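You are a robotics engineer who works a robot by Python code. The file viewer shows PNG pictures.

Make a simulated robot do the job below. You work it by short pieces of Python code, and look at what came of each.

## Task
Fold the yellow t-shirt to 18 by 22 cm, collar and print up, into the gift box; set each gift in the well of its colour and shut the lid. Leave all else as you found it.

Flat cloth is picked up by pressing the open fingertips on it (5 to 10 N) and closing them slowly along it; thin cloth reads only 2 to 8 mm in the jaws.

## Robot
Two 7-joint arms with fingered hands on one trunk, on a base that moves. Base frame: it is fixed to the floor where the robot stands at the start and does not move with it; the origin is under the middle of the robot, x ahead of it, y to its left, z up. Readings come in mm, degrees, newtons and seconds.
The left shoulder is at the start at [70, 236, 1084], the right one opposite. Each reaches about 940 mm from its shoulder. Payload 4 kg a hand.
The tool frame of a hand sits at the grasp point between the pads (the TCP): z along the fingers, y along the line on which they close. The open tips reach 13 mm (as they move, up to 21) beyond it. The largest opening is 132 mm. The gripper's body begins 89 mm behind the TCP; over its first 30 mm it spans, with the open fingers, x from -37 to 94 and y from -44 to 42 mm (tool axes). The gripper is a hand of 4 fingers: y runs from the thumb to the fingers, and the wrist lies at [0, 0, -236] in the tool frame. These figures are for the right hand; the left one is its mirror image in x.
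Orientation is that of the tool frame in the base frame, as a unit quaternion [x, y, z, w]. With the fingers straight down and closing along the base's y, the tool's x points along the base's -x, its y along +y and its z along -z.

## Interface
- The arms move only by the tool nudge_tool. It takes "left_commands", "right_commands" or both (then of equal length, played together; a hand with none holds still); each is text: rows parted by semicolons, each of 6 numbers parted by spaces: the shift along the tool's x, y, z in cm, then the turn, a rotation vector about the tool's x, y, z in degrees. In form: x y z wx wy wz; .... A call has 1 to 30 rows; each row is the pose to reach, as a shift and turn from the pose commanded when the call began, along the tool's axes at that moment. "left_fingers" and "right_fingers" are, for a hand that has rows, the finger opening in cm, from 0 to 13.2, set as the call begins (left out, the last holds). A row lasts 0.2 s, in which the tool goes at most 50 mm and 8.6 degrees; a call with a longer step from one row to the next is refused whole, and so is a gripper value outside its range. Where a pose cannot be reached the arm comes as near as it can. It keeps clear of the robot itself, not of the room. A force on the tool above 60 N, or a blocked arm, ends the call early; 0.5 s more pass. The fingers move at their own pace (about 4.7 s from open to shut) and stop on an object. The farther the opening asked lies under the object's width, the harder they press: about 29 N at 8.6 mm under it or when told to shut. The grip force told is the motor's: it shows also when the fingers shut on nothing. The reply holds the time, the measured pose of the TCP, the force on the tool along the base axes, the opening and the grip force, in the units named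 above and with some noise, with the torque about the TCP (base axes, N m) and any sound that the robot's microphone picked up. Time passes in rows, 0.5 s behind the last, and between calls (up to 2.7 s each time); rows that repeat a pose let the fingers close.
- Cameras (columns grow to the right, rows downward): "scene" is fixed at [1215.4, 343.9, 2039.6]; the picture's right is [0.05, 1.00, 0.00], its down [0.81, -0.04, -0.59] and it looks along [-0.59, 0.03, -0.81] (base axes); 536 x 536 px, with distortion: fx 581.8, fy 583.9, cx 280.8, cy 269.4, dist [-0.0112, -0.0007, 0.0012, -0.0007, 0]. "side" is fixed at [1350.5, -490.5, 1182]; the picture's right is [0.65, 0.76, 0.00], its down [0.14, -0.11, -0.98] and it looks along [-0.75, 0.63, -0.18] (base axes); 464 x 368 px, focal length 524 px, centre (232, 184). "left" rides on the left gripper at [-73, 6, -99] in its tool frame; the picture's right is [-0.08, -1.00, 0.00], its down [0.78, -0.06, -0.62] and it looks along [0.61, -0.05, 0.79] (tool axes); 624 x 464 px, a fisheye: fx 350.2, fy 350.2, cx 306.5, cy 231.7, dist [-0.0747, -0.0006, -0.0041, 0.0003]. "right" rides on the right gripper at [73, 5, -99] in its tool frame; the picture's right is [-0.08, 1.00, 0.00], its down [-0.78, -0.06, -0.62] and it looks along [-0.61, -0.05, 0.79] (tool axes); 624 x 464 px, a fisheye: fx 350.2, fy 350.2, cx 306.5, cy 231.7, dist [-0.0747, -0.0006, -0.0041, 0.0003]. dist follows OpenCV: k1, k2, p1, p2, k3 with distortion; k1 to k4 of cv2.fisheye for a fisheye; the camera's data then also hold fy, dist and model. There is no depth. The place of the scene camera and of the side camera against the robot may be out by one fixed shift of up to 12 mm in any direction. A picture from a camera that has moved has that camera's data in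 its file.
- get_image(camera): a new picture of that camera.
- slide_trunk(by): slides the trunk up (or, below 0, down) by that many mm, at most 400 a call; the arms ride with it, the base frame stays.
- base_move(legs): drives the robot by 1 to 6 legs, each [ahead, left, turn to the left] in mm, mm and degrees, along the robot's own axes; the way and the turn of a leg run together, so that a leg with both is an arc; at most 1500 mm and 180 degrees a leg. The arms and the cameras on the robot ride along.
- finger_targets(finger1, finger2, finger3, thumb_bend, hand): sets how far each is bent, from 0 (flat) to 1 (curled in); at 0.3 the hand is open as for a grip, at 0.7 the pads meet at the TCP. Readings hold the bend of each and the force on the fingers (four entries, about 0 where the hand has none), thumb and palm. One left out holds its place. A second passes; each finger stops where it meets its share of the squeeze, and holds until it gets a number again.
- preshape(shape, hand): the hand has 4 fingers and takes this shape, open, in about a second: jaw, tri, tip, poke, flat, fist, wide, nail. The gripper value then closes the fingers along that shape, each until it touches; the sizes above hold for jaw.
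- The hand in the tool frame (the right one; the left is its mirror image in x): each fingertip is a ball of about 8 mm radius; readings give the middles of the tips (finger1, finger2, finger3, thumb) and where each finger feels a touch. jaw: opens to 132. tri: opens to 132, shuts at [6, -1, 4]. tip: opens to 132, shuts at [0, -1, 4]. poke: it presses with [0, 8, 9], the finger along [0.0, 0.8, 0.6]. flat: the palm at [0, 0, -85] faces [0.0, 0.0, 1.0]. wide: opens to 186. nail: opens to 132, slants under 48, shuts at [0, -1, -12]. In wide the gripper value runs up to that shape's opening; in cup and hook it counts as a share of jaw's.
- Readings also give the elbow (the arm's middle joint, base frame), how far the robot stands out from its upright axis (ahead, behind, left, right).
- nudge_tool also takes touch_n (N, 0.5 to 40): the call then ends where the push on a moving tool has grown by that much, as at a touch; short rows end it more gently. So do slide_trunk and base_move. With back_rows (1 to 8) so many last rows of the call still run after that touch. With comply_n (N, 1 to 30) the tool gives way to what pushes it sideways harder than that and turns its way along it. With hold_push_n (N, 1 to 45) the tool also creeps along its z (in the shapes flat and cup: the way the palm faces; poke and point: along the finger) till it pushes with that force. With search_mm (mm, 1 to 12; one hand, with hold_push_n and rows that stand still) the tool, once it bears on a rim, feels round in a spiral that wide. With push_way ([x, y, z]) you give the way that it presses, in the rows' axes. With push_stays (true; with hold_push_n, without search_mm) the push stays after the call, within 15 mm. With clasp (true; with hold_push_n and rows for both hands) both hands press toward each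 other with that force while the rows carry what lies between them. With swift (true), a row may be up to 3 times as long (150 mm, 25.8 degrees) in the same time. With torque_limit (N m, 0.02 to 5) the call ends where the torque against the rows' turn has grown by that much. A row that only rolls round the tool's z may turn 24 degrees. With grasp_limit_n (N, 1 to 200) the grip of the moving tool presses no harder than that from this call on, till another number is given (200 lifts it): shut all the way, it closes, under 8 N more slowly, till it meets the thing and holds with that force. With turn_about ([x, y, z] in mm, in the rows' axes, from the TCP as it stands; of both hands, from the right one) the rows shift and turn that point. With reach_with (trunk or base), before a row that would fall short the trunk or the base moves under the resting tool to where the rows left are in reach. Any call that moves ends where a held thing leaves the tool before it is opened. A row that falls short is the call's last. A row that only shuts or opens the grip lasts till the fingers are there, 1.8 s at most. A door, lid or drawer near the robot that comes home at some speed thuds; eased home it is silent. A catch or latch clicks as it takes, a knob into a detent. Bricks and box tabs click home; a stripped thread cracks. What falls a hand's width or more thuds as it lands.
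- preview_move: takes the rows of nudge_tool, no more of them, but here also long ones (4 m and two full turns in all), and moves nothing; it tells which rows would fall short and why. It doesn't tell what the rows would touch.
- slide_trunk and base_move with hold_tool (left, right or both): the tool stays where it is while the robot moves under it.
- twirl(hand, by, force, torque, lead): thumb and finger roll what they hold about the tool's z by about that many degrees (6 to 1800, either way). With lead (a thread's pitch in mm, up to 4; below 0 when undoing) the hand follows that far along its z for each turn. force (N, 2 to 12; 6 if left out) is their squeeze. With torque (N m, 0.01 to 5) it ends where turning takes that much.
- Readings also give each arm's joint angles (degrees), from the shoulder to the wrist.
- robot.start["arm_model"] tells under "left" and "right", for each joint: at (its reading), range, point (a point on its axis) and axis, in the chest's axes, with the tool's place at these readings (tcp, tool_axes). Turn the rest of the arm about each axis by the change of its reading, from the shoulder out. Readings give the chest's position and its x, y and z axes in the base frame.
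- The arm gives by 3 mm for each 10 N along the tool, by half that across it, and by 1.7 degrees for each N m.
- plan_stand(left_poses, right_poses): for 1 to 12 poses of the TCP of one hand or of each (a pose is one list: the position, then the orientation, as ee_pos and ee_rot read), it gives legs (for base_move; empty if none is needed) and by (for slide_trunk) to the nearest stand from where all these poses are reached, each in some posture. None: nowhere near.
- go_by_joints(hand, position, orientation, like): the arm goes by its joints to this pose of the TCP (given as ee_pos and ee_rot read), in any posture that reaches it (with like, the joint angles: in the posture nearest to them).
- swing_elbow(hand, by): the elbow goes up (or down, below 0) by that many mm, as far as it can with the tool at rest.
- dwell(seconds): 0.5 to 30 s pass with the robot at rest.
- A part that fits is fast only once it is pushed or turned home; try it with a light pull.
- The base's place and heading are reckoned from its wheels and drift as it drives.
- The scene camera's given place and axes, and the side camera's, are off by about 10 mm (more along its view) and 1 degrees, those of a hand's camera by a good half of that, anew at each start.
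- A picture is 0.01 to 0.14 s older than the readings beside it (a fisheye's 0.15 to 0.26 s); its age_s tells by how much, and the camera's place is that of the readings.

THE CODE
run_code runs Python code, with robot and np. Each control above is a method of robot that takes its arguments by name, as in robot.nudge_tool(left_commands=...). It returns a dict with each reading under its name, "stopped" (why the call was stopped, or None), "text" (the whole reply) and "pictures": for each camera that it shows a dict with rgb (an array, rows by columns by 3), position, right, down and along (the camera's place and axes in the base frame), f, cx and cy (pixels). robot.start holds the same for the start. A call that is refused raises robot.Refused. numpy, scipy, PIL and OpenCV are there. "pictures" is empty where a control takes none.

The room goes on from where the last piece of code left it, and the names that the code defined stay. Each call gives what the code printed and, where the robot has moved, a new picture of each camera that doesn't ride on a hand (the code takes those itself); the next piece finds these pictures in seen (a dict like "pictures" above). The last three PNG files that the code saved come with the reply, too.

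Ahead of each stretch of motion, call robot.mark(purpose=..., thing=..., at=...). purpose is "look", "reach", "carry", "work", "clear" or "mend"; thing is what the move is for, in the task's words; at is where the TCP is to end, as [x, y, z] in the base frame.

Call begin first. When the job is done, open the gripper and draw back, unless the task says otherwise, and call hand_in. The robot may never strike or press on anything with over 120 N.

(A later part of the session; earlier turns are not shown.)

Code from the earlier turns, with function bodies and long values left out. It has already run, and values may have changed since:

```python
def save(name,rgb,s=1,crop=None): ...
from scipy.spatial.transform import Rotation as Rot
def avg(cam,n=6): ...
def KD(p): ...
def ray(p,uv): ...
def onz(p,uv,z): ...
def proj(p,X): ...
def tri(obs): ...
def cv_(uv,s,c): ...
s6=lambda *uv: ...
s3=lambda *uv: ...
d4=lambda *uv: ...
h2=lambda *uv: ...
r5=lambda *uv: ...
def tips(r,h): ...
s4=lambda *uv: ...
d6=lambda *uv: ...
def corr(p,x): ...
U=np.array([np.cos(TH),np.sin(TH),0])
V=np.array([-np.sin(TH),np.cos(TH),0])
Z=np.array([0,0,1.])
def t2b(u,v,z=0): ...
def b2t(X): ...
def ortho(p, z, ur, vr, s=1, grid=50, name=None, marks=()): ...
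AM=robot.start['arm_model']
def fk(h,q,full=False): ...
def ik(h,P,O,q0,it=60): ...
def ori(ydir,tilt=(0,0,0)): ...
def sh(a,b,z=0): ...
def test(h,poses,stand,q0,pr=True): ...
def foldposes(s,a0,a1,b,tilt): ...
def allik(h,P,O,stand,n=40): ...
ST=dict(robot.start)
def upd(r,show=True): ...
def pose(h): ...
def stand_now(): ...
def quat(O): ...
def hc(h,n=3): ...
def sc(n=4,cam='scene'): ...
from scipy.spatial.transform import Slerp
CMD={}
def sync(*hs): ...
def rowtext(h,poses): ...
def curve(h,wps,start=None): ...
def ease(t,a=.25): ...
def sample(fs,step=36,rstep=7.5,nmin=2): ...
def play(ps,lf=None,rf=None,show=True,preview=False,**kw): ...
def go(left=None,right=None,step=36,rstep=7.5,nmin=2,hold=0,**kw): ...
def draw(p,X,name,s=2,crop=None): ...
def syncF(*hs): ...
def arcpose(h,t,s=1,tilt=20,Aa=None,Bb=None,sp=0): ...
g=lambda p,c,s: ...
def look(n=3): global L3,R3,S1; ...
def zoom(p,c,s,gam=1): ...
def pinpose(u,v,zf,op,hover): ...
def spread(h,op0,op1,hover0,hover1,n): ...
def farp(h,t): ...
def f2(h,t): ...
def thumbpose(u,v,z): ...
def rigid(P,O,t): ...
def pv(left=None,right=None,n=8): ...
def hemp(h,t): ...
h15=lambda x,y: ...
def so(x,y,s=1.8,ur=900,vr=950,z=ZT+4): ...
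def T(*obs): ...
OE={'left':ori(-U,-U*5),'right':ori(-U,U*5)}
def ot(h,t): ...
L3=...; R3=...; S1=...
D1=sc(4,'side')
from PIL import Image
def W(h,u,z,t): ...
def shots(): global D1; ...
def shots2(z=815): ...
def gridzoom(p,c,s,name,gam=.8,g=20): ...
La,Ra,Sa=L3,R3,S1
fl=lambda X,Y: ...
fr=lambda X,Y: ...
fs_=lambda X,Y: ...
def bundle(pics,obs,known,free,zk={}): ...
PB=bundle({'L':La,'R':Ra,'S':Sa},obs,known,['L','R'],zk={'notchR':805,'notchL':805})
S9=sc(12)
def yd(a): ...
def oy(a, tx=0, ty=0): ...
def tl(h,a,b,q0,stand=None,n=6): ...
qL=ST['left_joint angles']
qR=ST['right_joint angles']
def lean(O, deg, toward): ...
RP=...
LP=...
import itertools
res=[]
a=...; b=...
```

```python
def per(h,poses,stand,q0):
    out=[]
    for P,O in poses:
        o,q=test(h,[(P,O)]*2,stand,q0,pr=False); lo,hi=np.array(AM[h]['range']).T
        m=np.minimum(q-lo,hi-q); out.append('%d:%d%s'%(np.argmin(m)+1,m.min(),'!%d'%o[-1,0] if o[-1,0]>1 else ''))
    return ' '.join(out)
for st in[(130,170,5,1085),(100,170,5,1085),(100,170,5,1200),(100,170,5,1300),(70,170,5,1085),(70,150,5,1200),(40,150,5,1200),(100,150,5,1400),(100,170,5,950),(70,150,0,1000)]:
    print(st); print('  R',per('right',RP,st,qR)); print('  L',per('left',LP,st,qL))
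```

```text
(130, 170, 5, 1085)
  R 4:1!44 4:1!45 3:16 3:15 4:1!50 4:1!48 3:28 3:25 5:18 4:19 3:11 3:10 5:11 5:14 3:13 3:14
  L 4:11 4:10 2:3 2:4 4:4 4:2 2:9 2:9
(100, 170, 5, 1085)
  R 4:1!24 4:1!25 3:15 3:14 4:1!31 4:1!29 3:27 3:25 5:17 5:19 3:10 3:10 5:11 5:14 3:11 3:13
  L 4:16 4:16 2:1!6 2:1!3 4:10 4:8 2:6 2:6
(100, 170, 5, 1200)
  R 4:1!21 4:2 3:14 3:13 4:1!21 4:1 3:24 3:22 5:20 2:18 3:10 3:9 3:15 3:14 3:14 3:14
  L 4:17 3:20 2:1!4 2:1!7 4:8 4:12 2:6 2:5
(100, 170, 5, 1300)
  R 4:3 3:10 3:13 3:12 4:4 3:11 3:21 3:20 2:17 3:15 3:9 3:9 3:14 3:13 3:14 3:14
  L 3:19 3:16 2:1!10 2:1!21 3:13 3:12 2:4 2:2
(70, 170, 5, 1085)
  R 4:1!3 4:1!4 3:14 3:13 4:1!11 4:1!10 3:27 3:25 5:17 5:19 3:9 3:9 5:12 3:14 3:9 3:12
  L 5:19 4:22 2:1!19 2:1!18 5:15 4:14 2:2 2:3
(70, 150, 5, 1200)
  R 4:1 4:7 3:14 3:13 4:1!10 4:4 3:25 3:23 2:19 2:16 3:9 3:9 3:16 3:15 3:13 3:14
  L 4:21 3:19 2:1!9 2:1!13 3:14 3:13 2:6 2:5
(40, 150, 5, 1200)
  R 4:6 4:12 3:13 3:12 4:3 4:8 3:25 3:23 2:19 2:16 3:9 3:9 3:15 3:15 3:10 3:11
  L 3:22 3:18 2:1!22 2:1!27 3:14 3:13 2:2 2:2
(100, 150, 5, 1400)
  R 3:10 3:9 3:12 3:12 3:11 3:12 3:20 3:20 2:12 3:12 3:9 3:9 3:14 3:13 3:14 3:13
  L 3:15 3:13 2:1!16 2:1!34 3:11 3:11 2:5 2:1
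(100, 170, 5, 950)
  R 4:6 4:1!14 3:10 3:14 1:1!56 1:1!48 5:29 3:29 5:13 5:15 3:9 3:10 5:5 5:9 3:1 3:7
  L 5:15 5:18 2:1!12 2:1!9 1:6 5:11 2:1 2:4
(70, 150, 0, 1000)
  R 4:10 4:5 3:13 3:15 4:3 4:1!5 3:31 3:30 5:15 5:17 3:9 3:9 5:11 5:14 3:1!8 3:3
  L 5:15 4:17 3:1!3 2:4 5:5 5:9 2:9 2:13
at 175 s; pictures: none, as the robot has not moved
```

```python
RP2=RP+LP[:4]+[(t2b(690,226,818),oy(270))]
for st in[(168,192,5.2,1300),(168,192,5.2,1350),(168,192,5.2,1400),(168,192,5.2,1440),(130,170,5,1350),(120,160,0,1330),(110,150,0,1300)]:
    print(st); print('  R',per('right',RP2,st,qR)); print('  L',per('left',LP[4:],st,qL))
```

```text
(168, 192, 5.2, 1300)
  R 4:1!37 4:5 3:12 3:12 4:1!6 4:8 3:19 3:19 2:16 2:14 3:9 3:9 3:13 3:13 3:15 3:14 2:12 2:10 3:14 3:13 3:9
  L 4:2 4:10 2:5 2:3
(168, 192, 5.2, 1350)
  R 4:1!5 3:8 3:12 3:12 4:5 3:10 3:19 3:18 2:15 3:12 3:9 3:9 3:13 3:12 3:14 3:14 2:10 2:9 3:13 3:13 3:9
  L 4:7 3:11 2:4 2:2
(168, 192, 5.2, 1400)
  R 4:7 3:8 3:12 3:12 3:10 3:10 3:18 3:18 3:13 3:10 3:9 3:9 3:12 3:12 3:14 3:14 2:9 2:9 3:13 3:12 3:9
  L 3:12 3:11 2:2 2:1
(168, 192, 5.2, 1440)
  R 3:8 3:9 3:12 3:12 3:10 3:10 3:18 3:18 3:12 3:10 3:9 3:9 3:12 3:12 3:14 3:13 2:9 2:9 3:12 3:12 3:9
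  L 3:11 3:11 2:2 2:1
(130, 170, 5, 1350)
  R 4:5 3:9 3:13 3:12 4:7 3:10 3:20 3:19 2:14 3:13 3:9 3:9 3:13 3:13 3:14 3:14 2:9 2:8 3:13 3:12 3:9
  L 3:12 3:11 2:5 2:3
(120, 160, 0, 1330)
  R 4:7 3:9 3:13 3:12 4:6 3:11 3:22 3:21 2:9 2:8 3:9 3:9 3:15 3:14 3:14 3:14 2:5 2:4 3:14 3:12 2:5
  L 4:10 3:11 2:13 2:11
(110, 150, 0, 1300)
  R 4:6 3:10 3:14 3:13 4:3 3:11 3:23 3:22 2:9 2:8 3:9 3:9 3:15 3:14 3:14 3:14 2:4 2:3 3:14 3:13 2:3
  L 4:9 3:12 2:15 2:13
at 175 s; pictures: none, as the robot has not moved
```

```python
OT=lean(oy(270),3,270)
wl=[(t2b(625,385,950),OE['left']),(t2b(590,440,955),oy(180))]
wr=[(t2b(660,205,925),oy(215)),(t2b(685,227,872),OT)]
print(pv(wl,wr))
robot.mark(purpose='reach',thing='flared edge of the yellow t-shirt',at=list(t2b(685,227,872)))
r=upd(robot.preshape(shape='jaw',hand='right'))
r=go(wl,wr,rstep=8.2)
def shots3(z=820,ur=(540,860),vr=(100,420),s=1.7):
    global D1
    look(); D1=sc(4,'side')
    a=ortho(L3,z,ur,vr,s,grid=25); b=ortho(R3,z,ur,vr,s,grid=25); c=ortho(S1,z,ur,vr,s,grid=25)
    Image.fromarray(np.hstack([a,b,c])).save('o.png')
    Image.fromarray(zoom(D1,(140,130,420,310),4,.8)).save('d.png')
shots3(); print(b2t(tips(ST,'right')[0]),[b2t(t) for t in tips(ST,'right')])
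```

```text
every row is in reach
t 175.7 stopped None
  left [640.1 325.7 935.6] F [ 0.3 -0.1 -0.1] w 29.6 g 0.0 q [ 135.   25. -119.  111.  -62.   35.   -9.]
  right [639.8 192.5 934.2] F [ 0.6 -0.2  0. ] w 131.6 g 0.1 q [ 133.   20. -115.  110.  -61.   34.    7.]
t 179.3 stopped None
  left [590.  439.5 955.8] F [ 0.4  0.3 -0.2] w 29.6 g 0.0 q [ 146.   38. -127.  122.  -70.   36.  -19.]
  right [684.8 225.8 871.5] F [0.2 0.1 0.1] w 131.6 g 0.0 q [ 132.    7. -129.  100.  -46.   35.  -82.]
[708.4 151.9 862.6] [array([708.4, 151.9, 862.6]), array([684.2, 152.6, 862.4]), array([660.8, 150.8, 863.5]), array([684.5, 302.2, 870.8])]
at 179 s; pictures: scene, side, l.png, o.png, d.png
```

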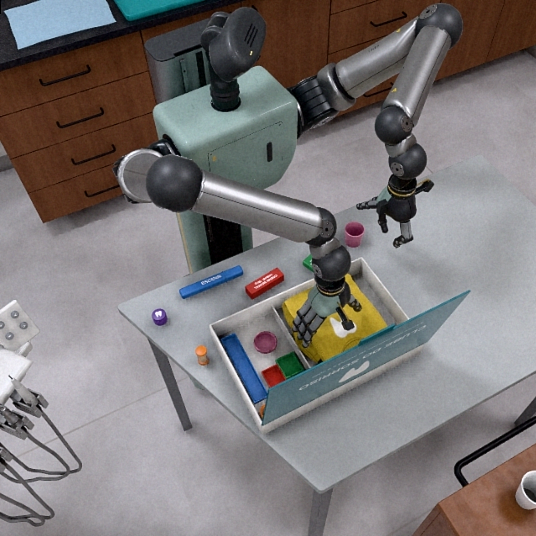

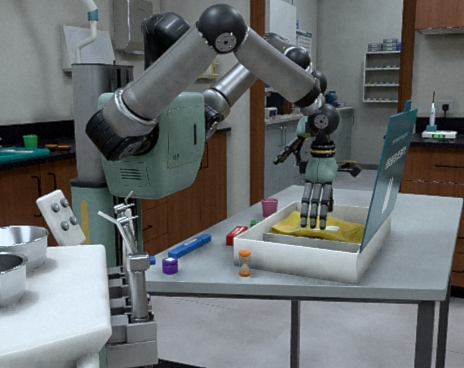

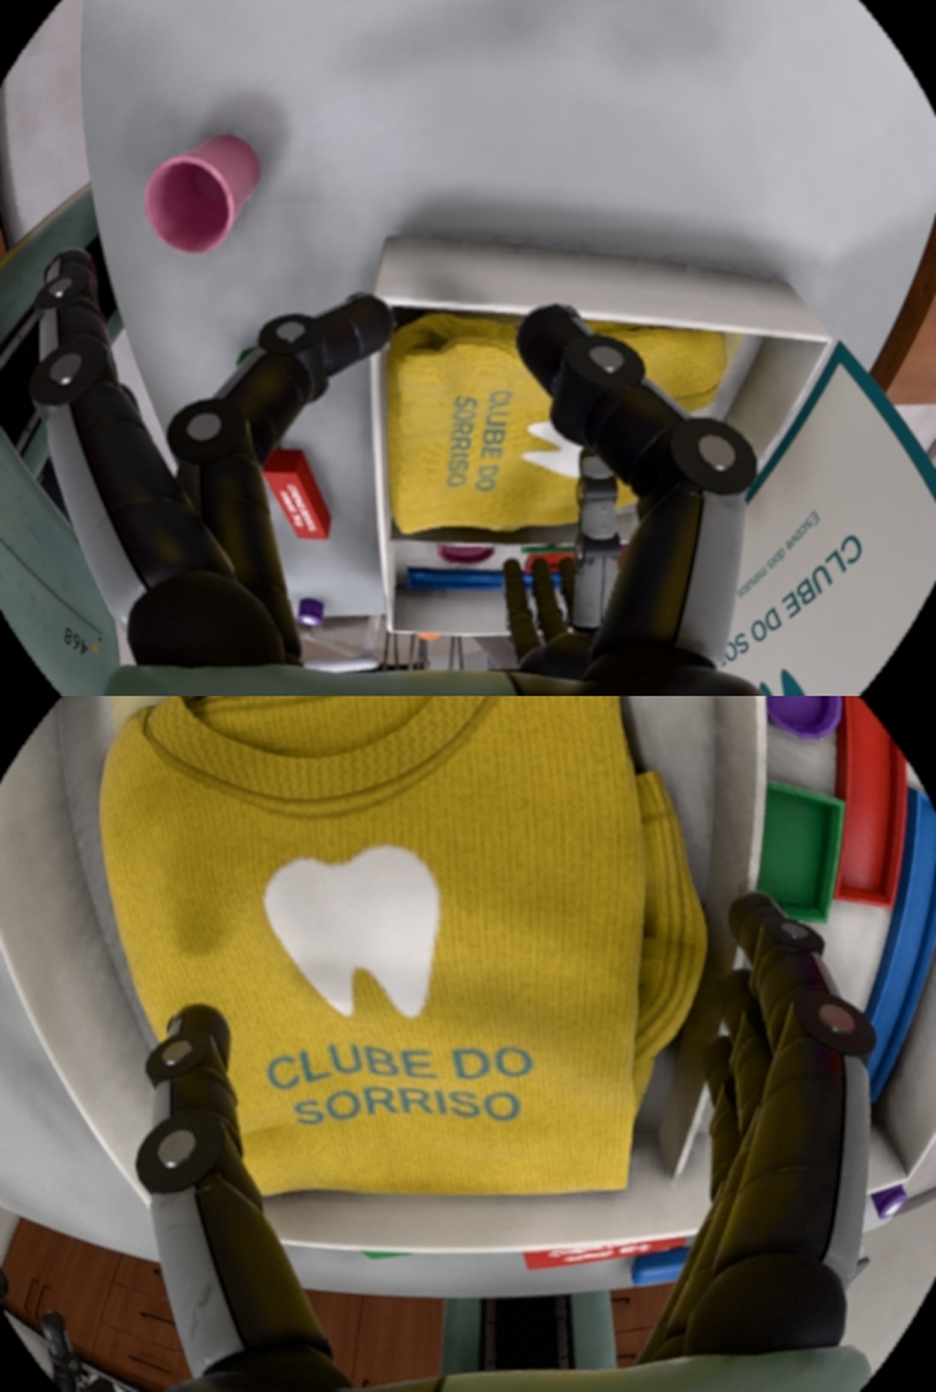

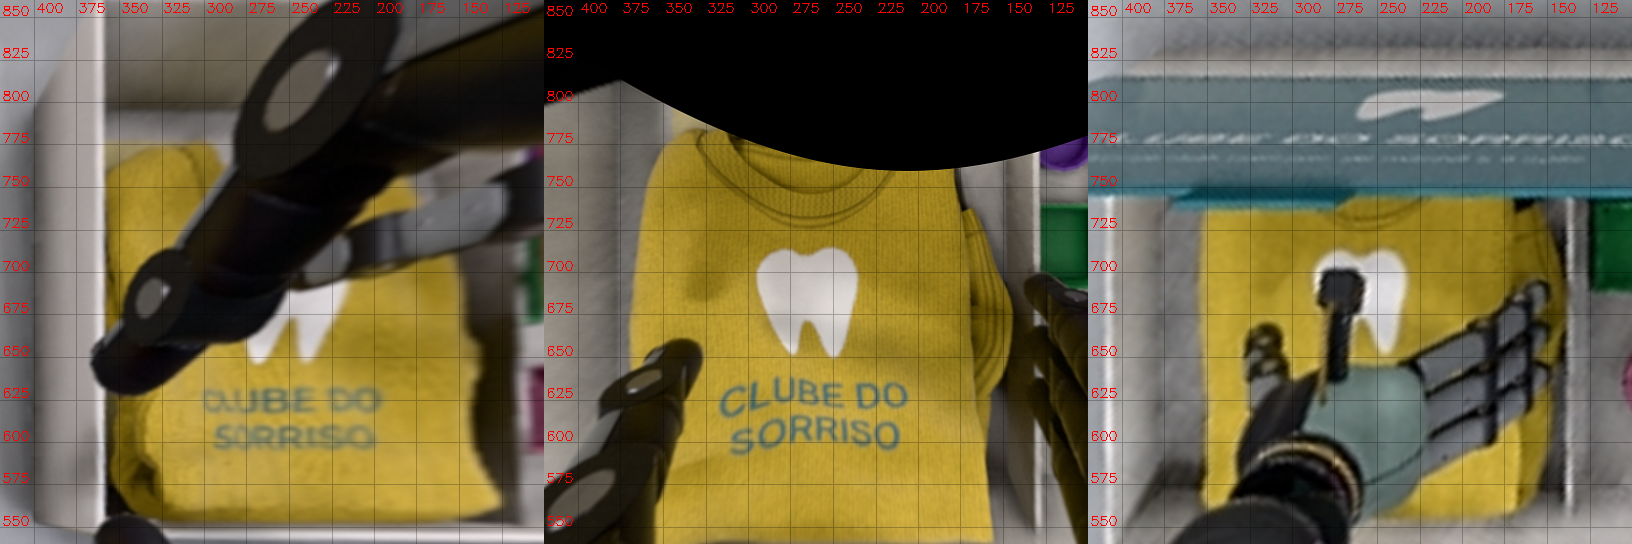

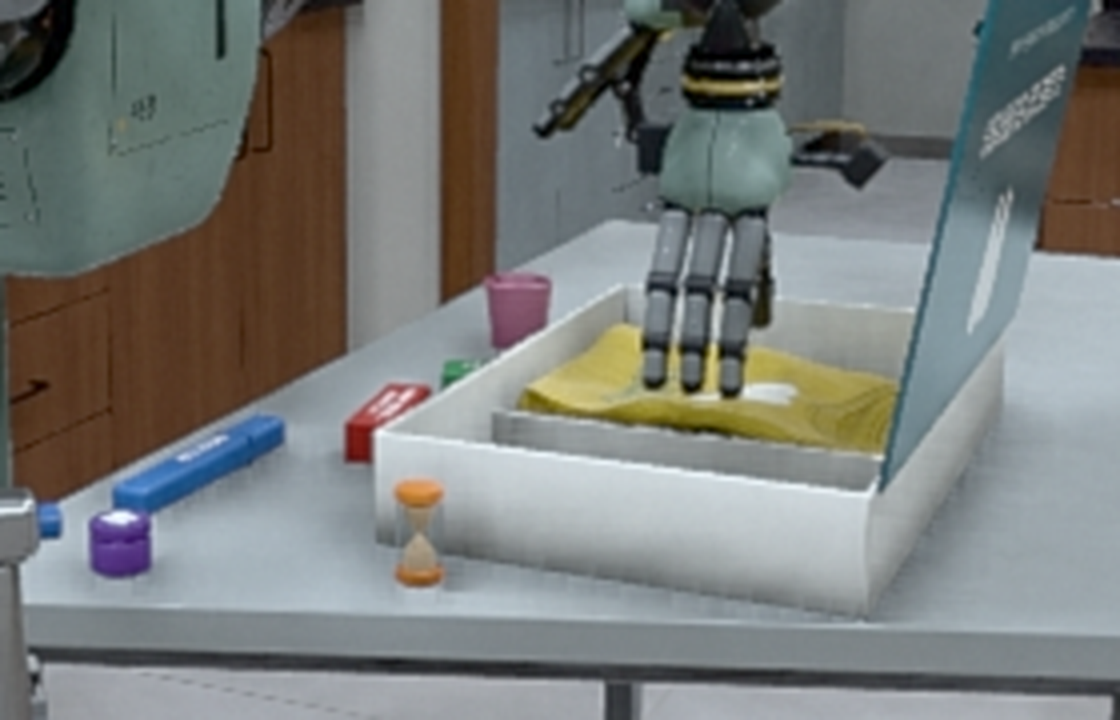

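```python
def toolray(p,uv,xplane):
    P,O=p['pose']; c=O.T@(np.array(p['position'])-P); d=O.T@np.ravel(ray(p,uv)); return c+d*(xplane-c[0])/d[0]
for nm,uv,x in[('f1 tip',(752,915),23),('f1 dip',(796,932),33),('f1 pip',(836,1016),34),('th dip',(176,1053),11),('th pip',(177,1149),12),('th tip',(200,1030),0)]:
    print('open132',nm,toolray(R3,h15(*uv),x))
for nm,uv,x in[('f2 tip',(565,1000),0),('f2 dip',(648,1011),10),('f2 pip',(744,1106),11),('th tip',(378,1015),0),('th dip',(318,1041),11),('th pip',(206,1137),12),('idle tip',(862,945),23),('idle dip',(868,958),33),('idle pip',(858,1027),34)]:
    print('open30',nm,toolray(Ra,h15(*uv),x))
Rb=R3
# outer silhouettes
for nm,uv,x in[('f2 dip out',(672,1000),0),('f2 pip out',(775,1090),0),('th dip out',(285,1020),0),('th pip out',(165,1120),0)]:
    print('open30',nm,toolray(Ra,h15(*uv),x+8))
```

```text
open132 f1 tip [23.  75.9  8.8]
open132 f1 dip [ 33.   69.2 -20.5]
open132 f1 pip [ 34.   58.2 -50.4]
open132 th dip [ 11.  -65.3 -20. ]
open132 th pip [ 12.  -50.9 -49.6]
open132 th tip [  0.  -73.8   4.3]
open30 f2 tip [ 0.  25.1  7.3]
open30 f2 dip [ 10.   39.8 -13.2]
open30 f2 pip [ 11.   49.7 -44.6]
open30 th tip [  0.  -21.9   5.6]
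open30 th dip [ 11.  -29.8 -18.4]
open30 th pip [ 12.  -45.9 -46. ]
open30 idle tip [ 23.  109.5  -4.4]
open30 idle dip [ 33.   85.5 -29.5]
open30 idle pip [ 34.   61.9 -53. ]
open30 f2 dip out [ 8.  48.2 -6.5]
open30 f2 pip out [  8.   61.1 -38.7]
open30 th dip out [  8.  -41.9  -5.3]
open30 th pip out [  8.  -61.7 -37.9]
at 179 s; pictures: none, as the robot has not moved
```

```python
robot.mark(purpose='work',thing='tuck in the flared edge of the yellow t-shirt',at=list(t2b(680,227,824)))
r=go(right=[(t2b(680,227.5,845),OT),(t2b(680,227.5,829),OT)],step=18)
r=go(right=[(t2b(680,227.5,819),OT)],step=3,touch_n=4)
print(ST['right_finger forces'],ST.get('right_touch'),[b2t(t) for t in tips(ST,'right')])
shots3()
```

```text
t 180.3 stopped None
  left [590.2 439.3 955.6] F [ 0.3  0.1 -0.3] w 29.6 g 0.1 q [ 146.   38. -127.  122.  -70.   36.  -19.]
  right [679.8 227.  828.9] F [ 0.5 -0.1 -0.2] w 131.6 g 0.0 q [ 125.    7. -128.  101.  -49.   28.  -82.]
t 182.0 stopped stopped in row 5 (right hand): the force on the tool changed by as much as was asked; the commanded pose now lies on the row's line, as far along as the tool got
  left [589.9 439.3 955.7] F [ 0.3  0.1 -0.2] w 29.6 g 0.1 q [ 146.   38. -127.  122.  -70.   36.  -19.]
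  right [680.1 226.8 822.4] F [0.3 0.2 1. ] w 131.2 g 0.0 q [ 125.    7. -128.  100.  -48.   28.  -82.]
[0.1, 0.1, 0.1, 0.0, 0.0, 0.0] [None, None, [-26.3, 27.2, 13.9], None] [array([703.7, 153. , 813.5]), array([679.5, 153.7, 813.3]), array([656.9, 153.6, 813.7]), array([679.8, 303.3, 821.7])]
at 182 s; pictures: scene, side, l.png, o.png, d.png
```

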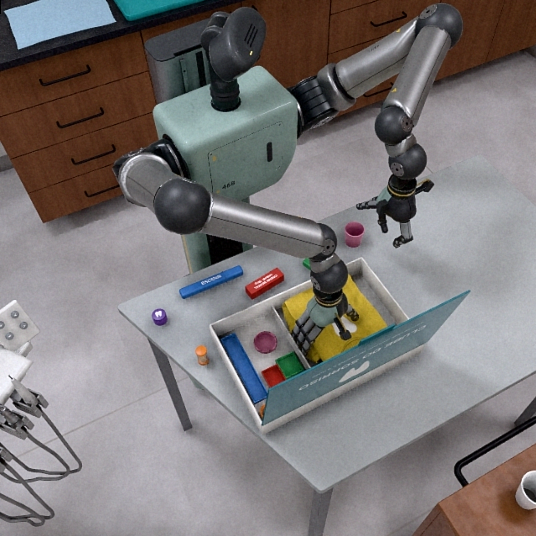

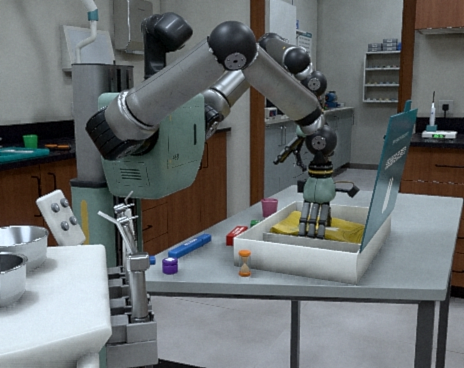

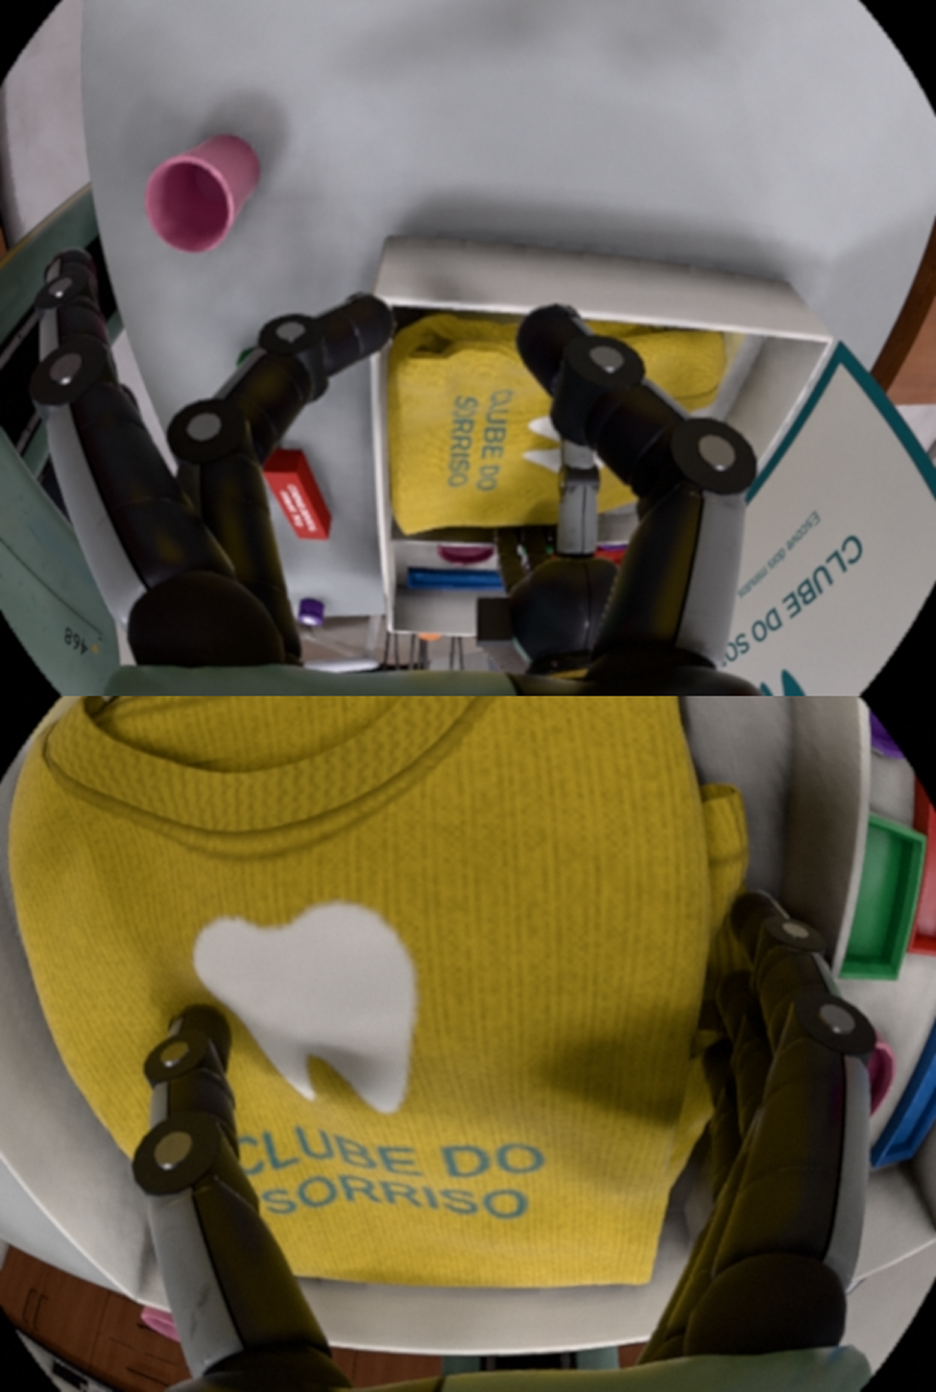

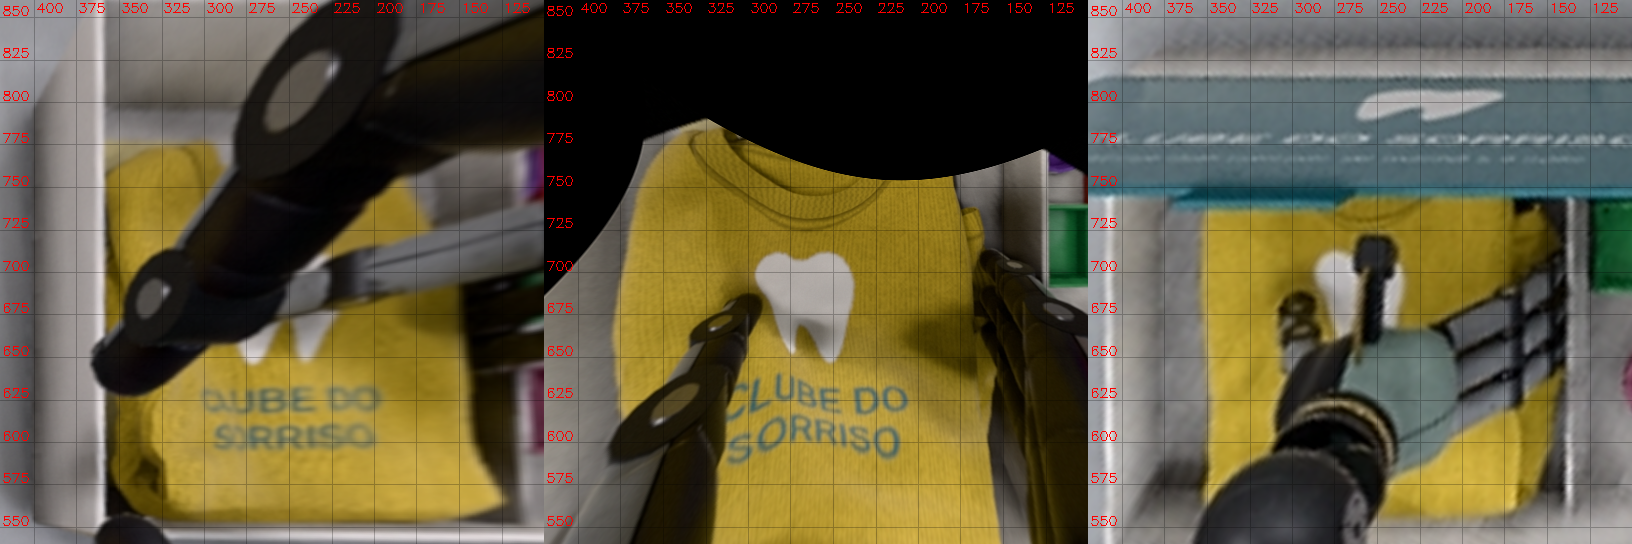

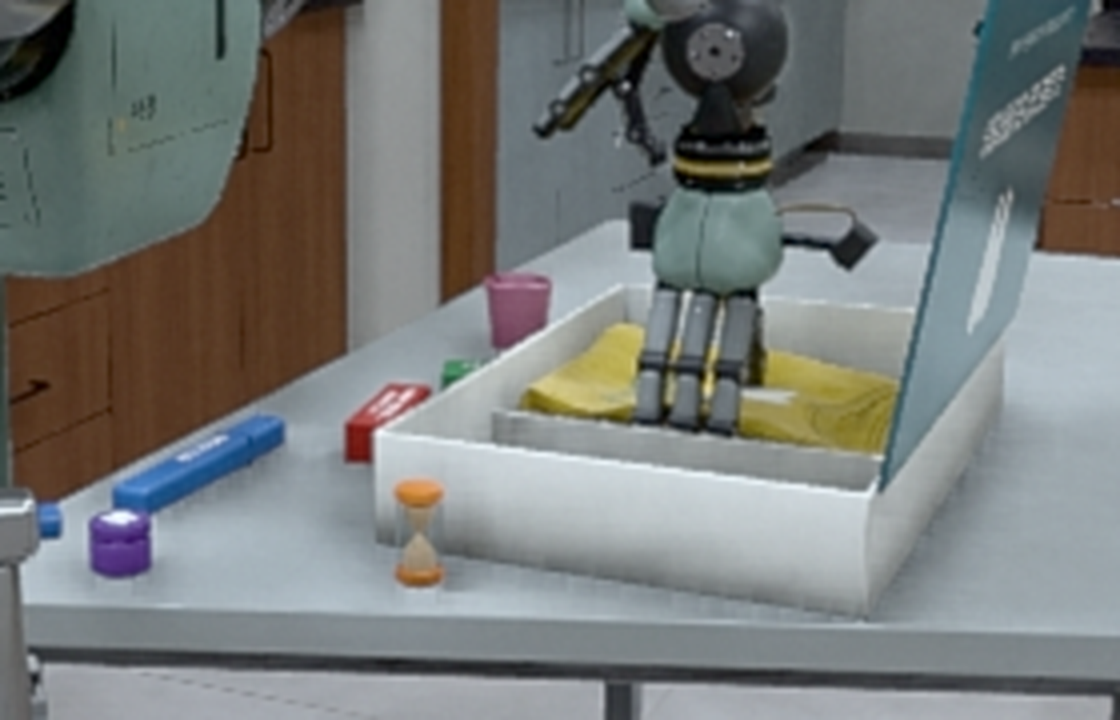

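```python
sync('right')
P,O=pose('right'); tipc=tips(ST,'right')[:3].mean(0)
O2=lean(oy(270),0.3,270); P2=tipc+O2@O.T@(P-tipc)-0.6*Z
print(b2t(P2))
r=go(right=[(P2,O2)],nmin=3,hold=1)
print(ST['right_finger forces'],ST.get('right_touch'),[b2t(t) for t in tips(ST,'right')])
r=upd(robot.finger_targets(finger1=.49,finger2=.49,finger3=.49,hand='right'))
print(ST['right_finger forces'],ST['right_bend'],[b2t(t) for t in tips(ST,'right')])
shots3()
```

```text
[680.  227.2 818.2]
t 183.0 stopped None
  left [590.  439.1 955.7] F [ 0.4  0.2 -0.2] w 29.6 g 0.1 q [ 146.   38. -127.  122.  -70.   36.  -19.]
  right [680.  227.8 820.1] F [-0.  -1.2  6.1] w 131.6 g 0.0 q [ 125.    5. -128.   99.  -50.   28.  -82.]
[0.1, 0.0, 0.0, 0.1, 0.0, 0.1] [None, None, [-26.3, 27.2, 13.9], None] [array([703.5, 153.6, 814. ]), array([679.3, 154.4, 813.7]), array([656.6, 154.1, 812.8]), array([681.3, 303.3, 818.2])]
t 184.3 stopped None
  left [589.8 439.1 955.8] F [ 0.2  0.1 -0.1] w 29.6 g 0.0 q [ 146.   38. -127.  122.  -70.   36.  -19.]
  right [680.  227.3 820.8] F [ 0.4 -2.   7.8] w 113.2 g 0.0 q [ 125.    5. -128.   99.  -50.   29.  -82.]
[0.1, 0.0, 0.0, 0.1, 0.1, 0.0] [0.44, 0.42, 0.41, 0.31] [array([702.6, 177.4, 813.1]), array([679.8, 173.8, 811.6]), array([656.6, 172.6, 813.3]), array([681.3, 302.9, 818.6])]
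at 185 s; pictures: scene, side, l.png, o.png, d.png
```

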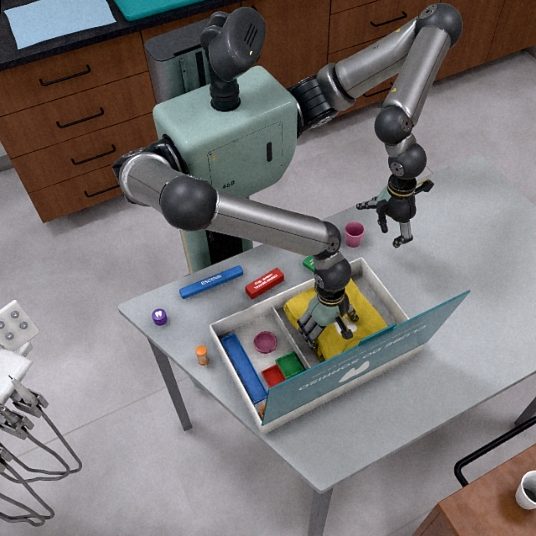

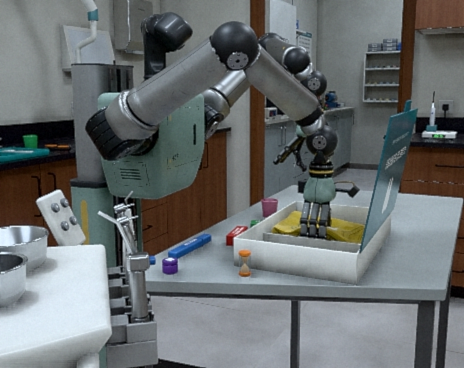

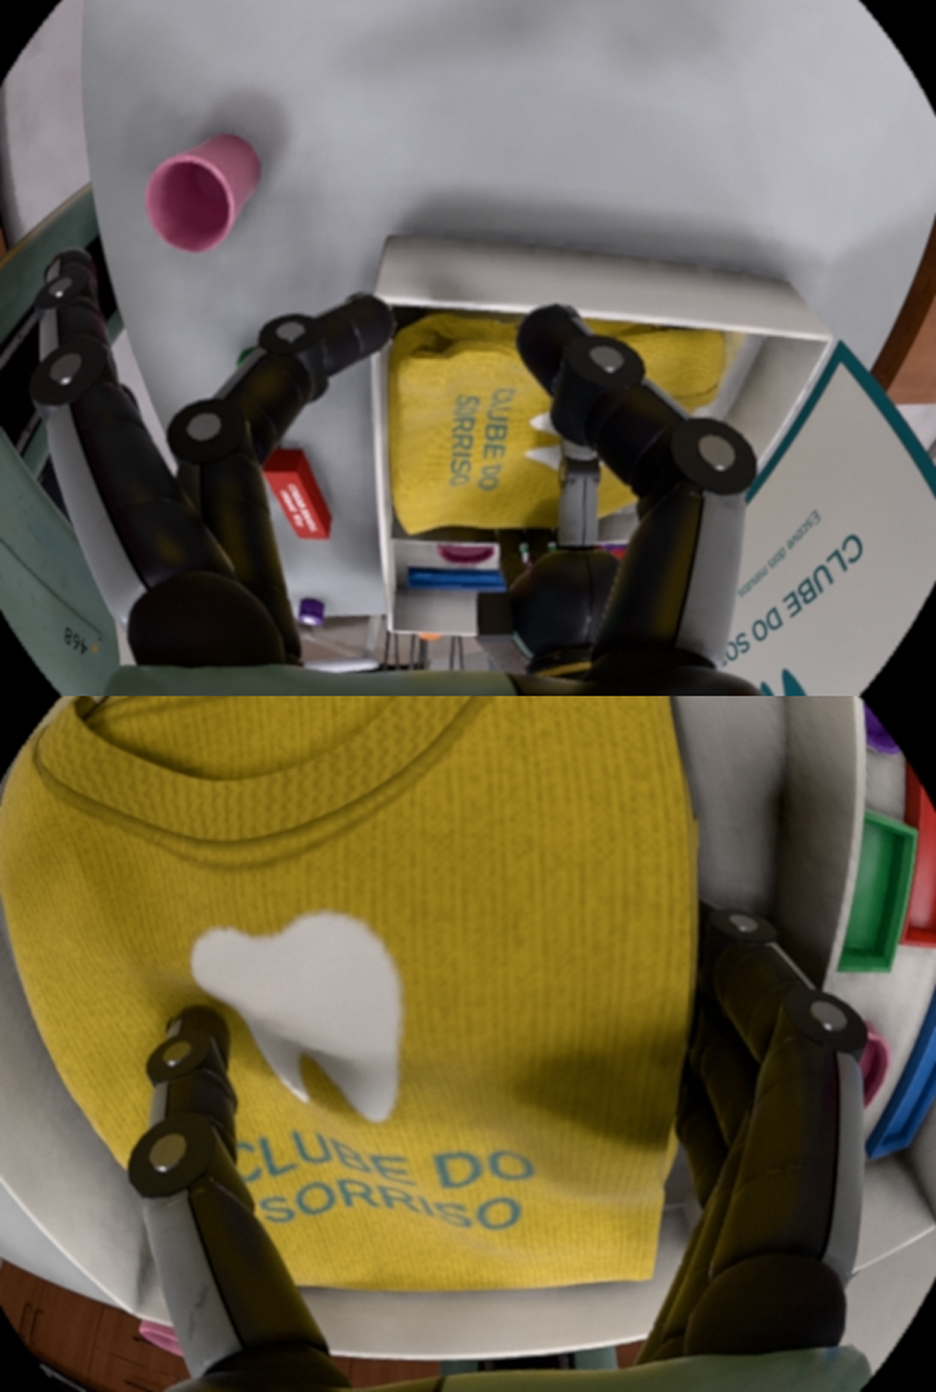

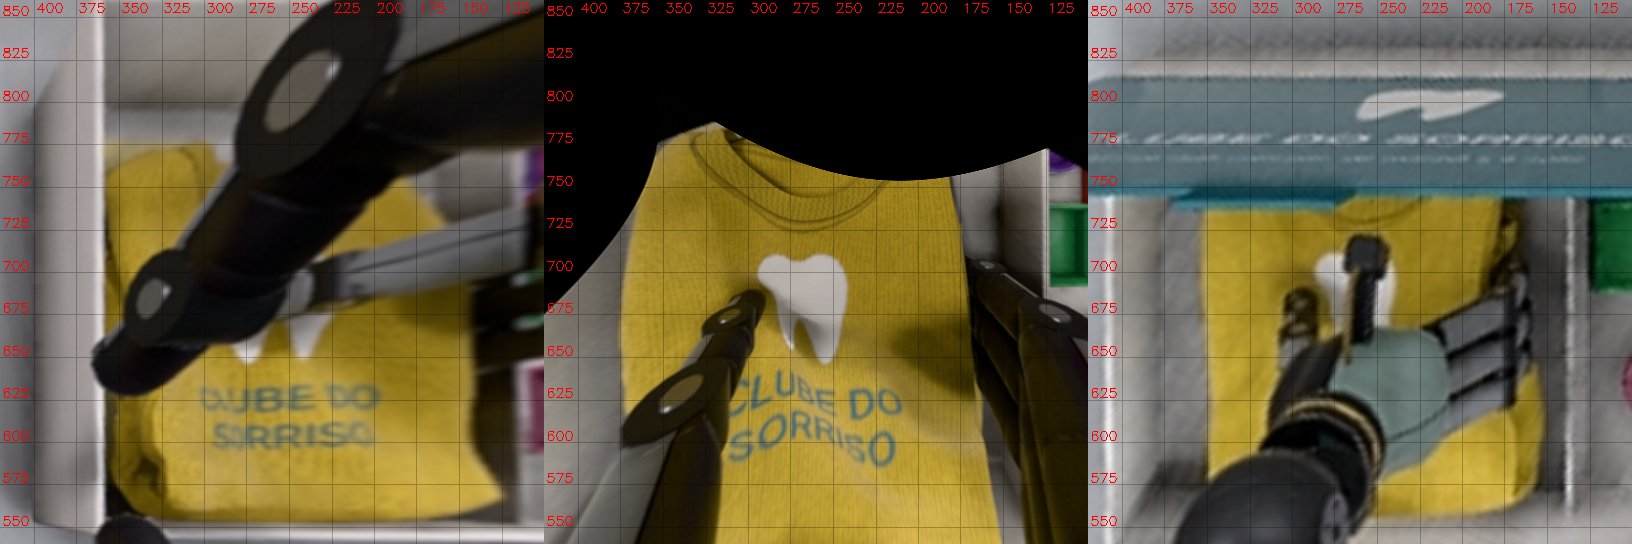

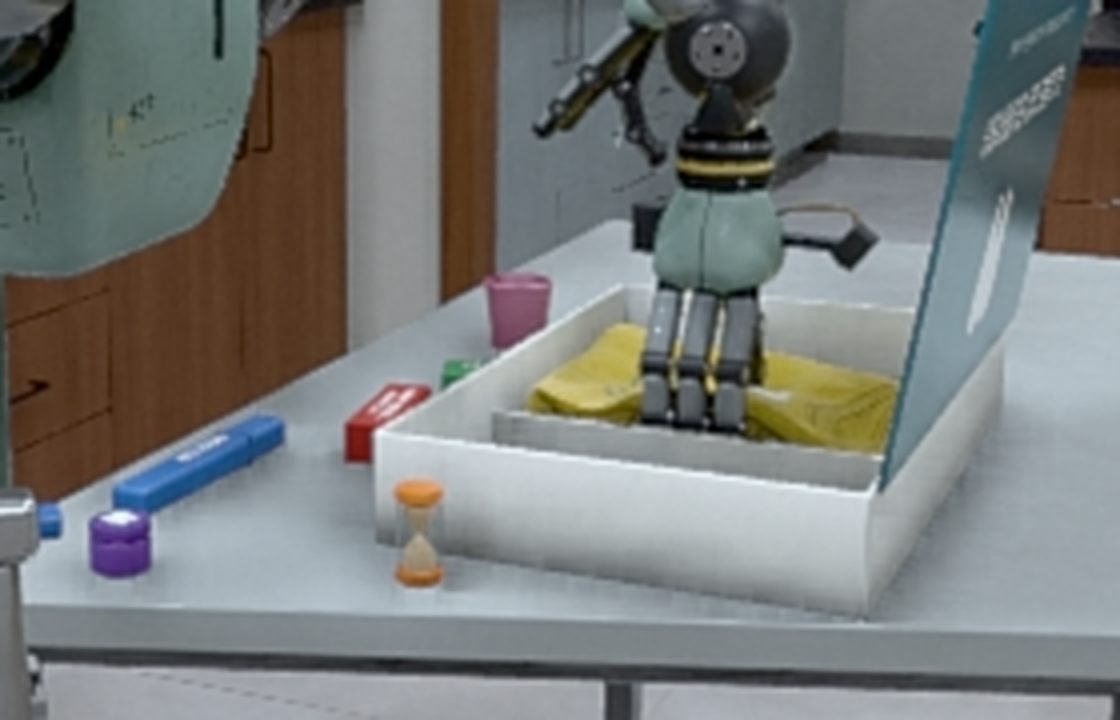

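```python
P,O=CMD['right']
r=play({'right':[(P,O),(P,O),(P+4*Z,O),(P+10*Z-4*V,O),(P+20*Z-10*V,O),(P+38*Z-12*V-6*U,O),(P+55*Z-8*V-25*U,O),(P+62*Z-3*V-48*U,O),(P+62*Z-60*U,O)]})
print(ST['right_bend'])
shots3(s=1.7)
ortho(S1,822,(540,780),(120,390),3.5,grid=25,name='s.png');
```

```text
t 186.8 stopped stopped in row 8 (right hand): the held thing left the tool; the commanded pose is now the measured one
  left [589.1 439.4 956.2] F [ 0.1  0.  -0.3] w 29.6 g 0.1 q [ 146.   38. -127.  122.  -70.   37.  -19.]
  right [652.5 219.7 872.4] F [ 0.6  0.3 -0.2] w 105.2 g 0.2 q [ 131.    8. -124.  105.  -53.   32.  -79.]
[0.49, 0.49, 0.49, 0.32]
at 187 s; pictures: scene, side, o.png, d.png, s.png
```

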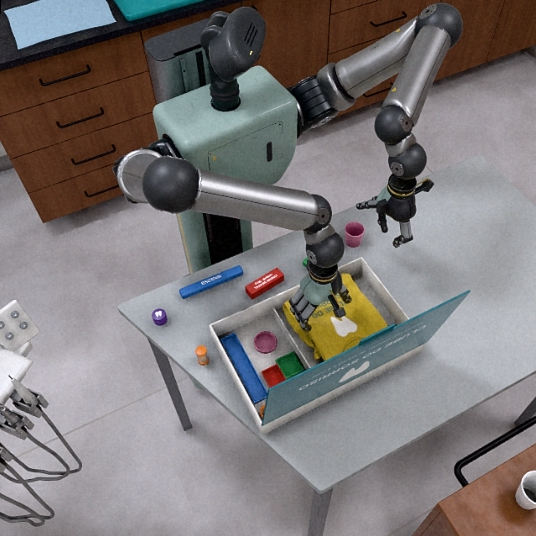

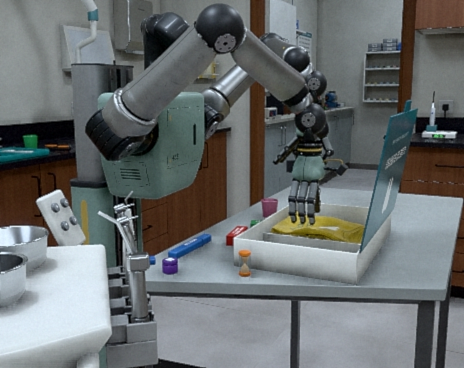

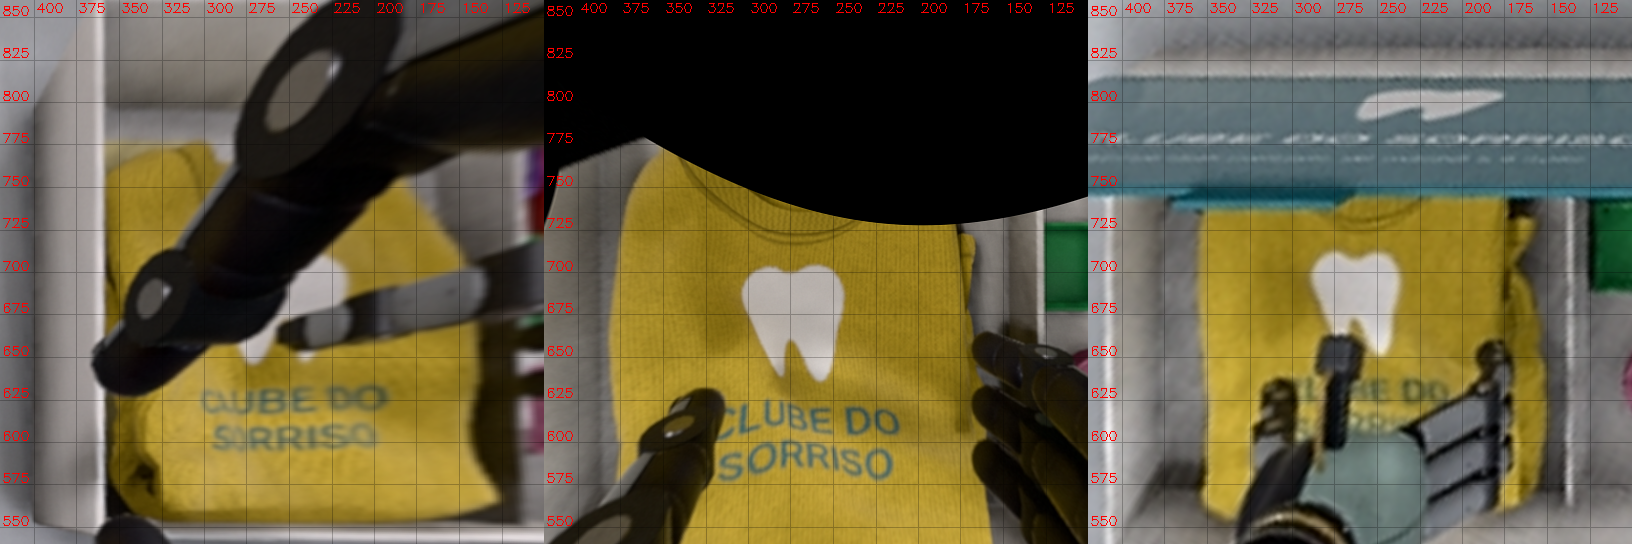

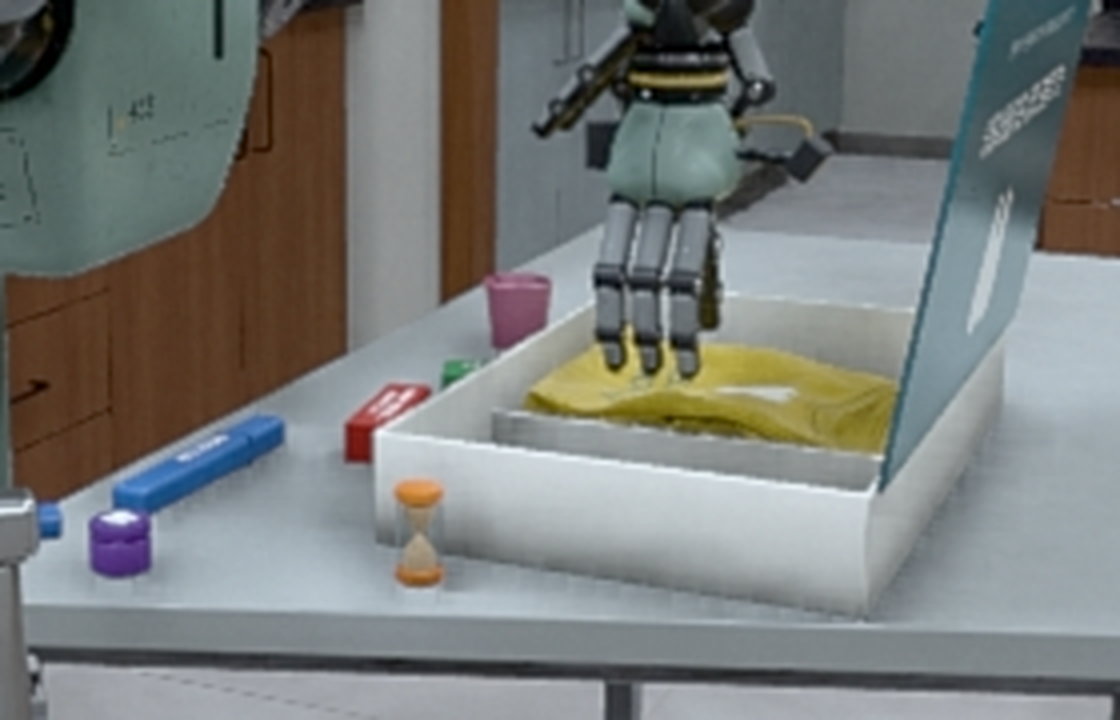

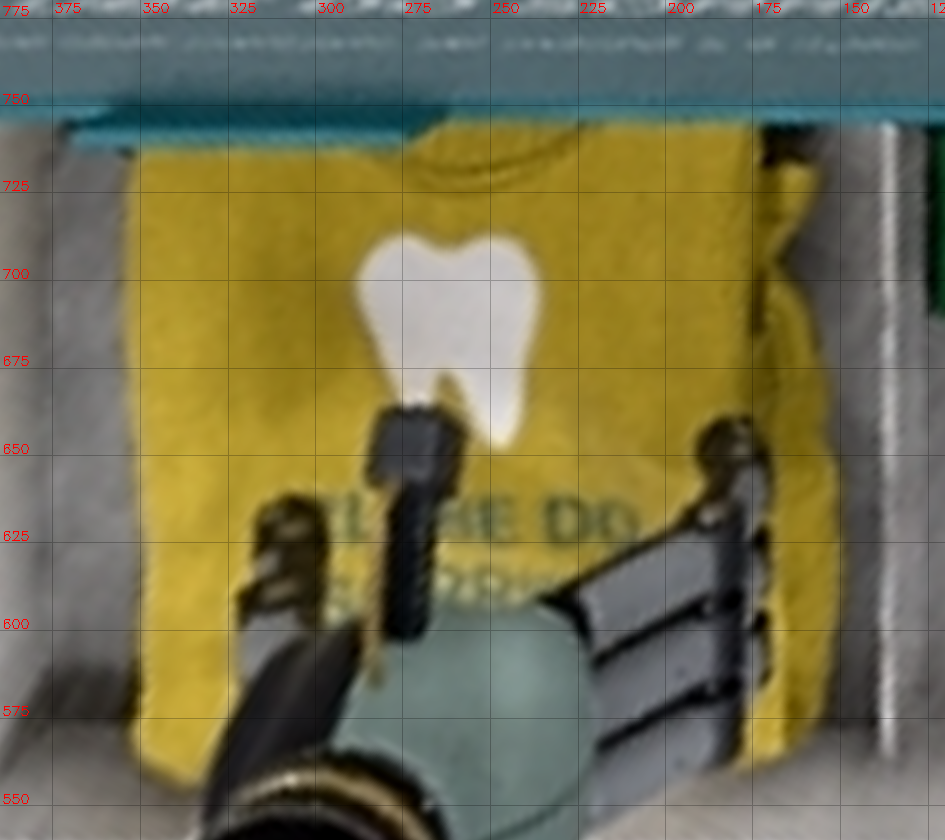

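```python
robot.mark(purpose='work',thing='tuck in the flared edge of the yellow t-shirt',at=list(t2b(620,227,820)))
O2=lean(oy(270),0.8,270)
r=go(right=[(t2b(632,226,874),O2),(t2b(620,227.5,864),O2)],nmin=8,rf=132)
print([b2t(t) for t in tips(ST,'right')])
r=go(right=[(t2b(620,227.5,840),O2),(t2b(620,227.5,827),O2)],step=16)
r=go(right=[(t2b(620,227.5,818.5),O2)],step=3,touch_n=6)
print(ST['right_finger forces'],[b2t(t) for t in tips(ST,'right')])
shots3()
```

```text
t 189.4 stopped None
  left [589.9 439.6 955.7] F [ 0.2  0.1 -0.1] w 29.6 g 0.0 q [ 146.   38. -127.  122.  -70.   36.  -19.]
  right [620.1 226.6 864.1] F [0.4 0.1 0.4] w 132.0 g 0.1 q [ 131.    9. -121.  111.  -53.   29.  -74.]
[array([642.8, 151.9, 858.4]), array([620.4, 152.7, 858.3]), array([596.3, 152.5, 857.6]), array([619.6, 302.6, 861. ])]
t 190.5 stopped None
  left [590.  439.5 955.6] F [ 0.2  0.  -0.1] w 29.6 g 0.0 q [ 146.   38. -127.  122.  -70.   36.  -19.]
  right [620.5 227.  826.8] F [0.2 0.4 0.7] w 132.0 g 0.1 q [ 127.    8. -123.  111.  -51.   24.  -74.]
t 191.8 stopped None
  left [589.7 439.3 955.7] F [0.2 0.1 0. ] w 29.6 g 0.0 q [ 146.   38. -127.  122.  -70.   36.  -19.]
  right [620.8 226.6 820.4] F [ 0.5 -0.8  6. ] w 132.0 g 0.0 q [ 126.    8. -123.  111.  -51.   23.  -74.]
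[0.0, 0.1, 0.0, 0.0, 0.1, 0.0] [array([643.7, 152. , 813.8]), array([621.3, 152.8, 813.7]), array([597.2, 152.5, 812.9]), array([621.1, 304.3, 818.7])]
at 193 s; pictures: scene, side, l.png, o.png, d.png
```

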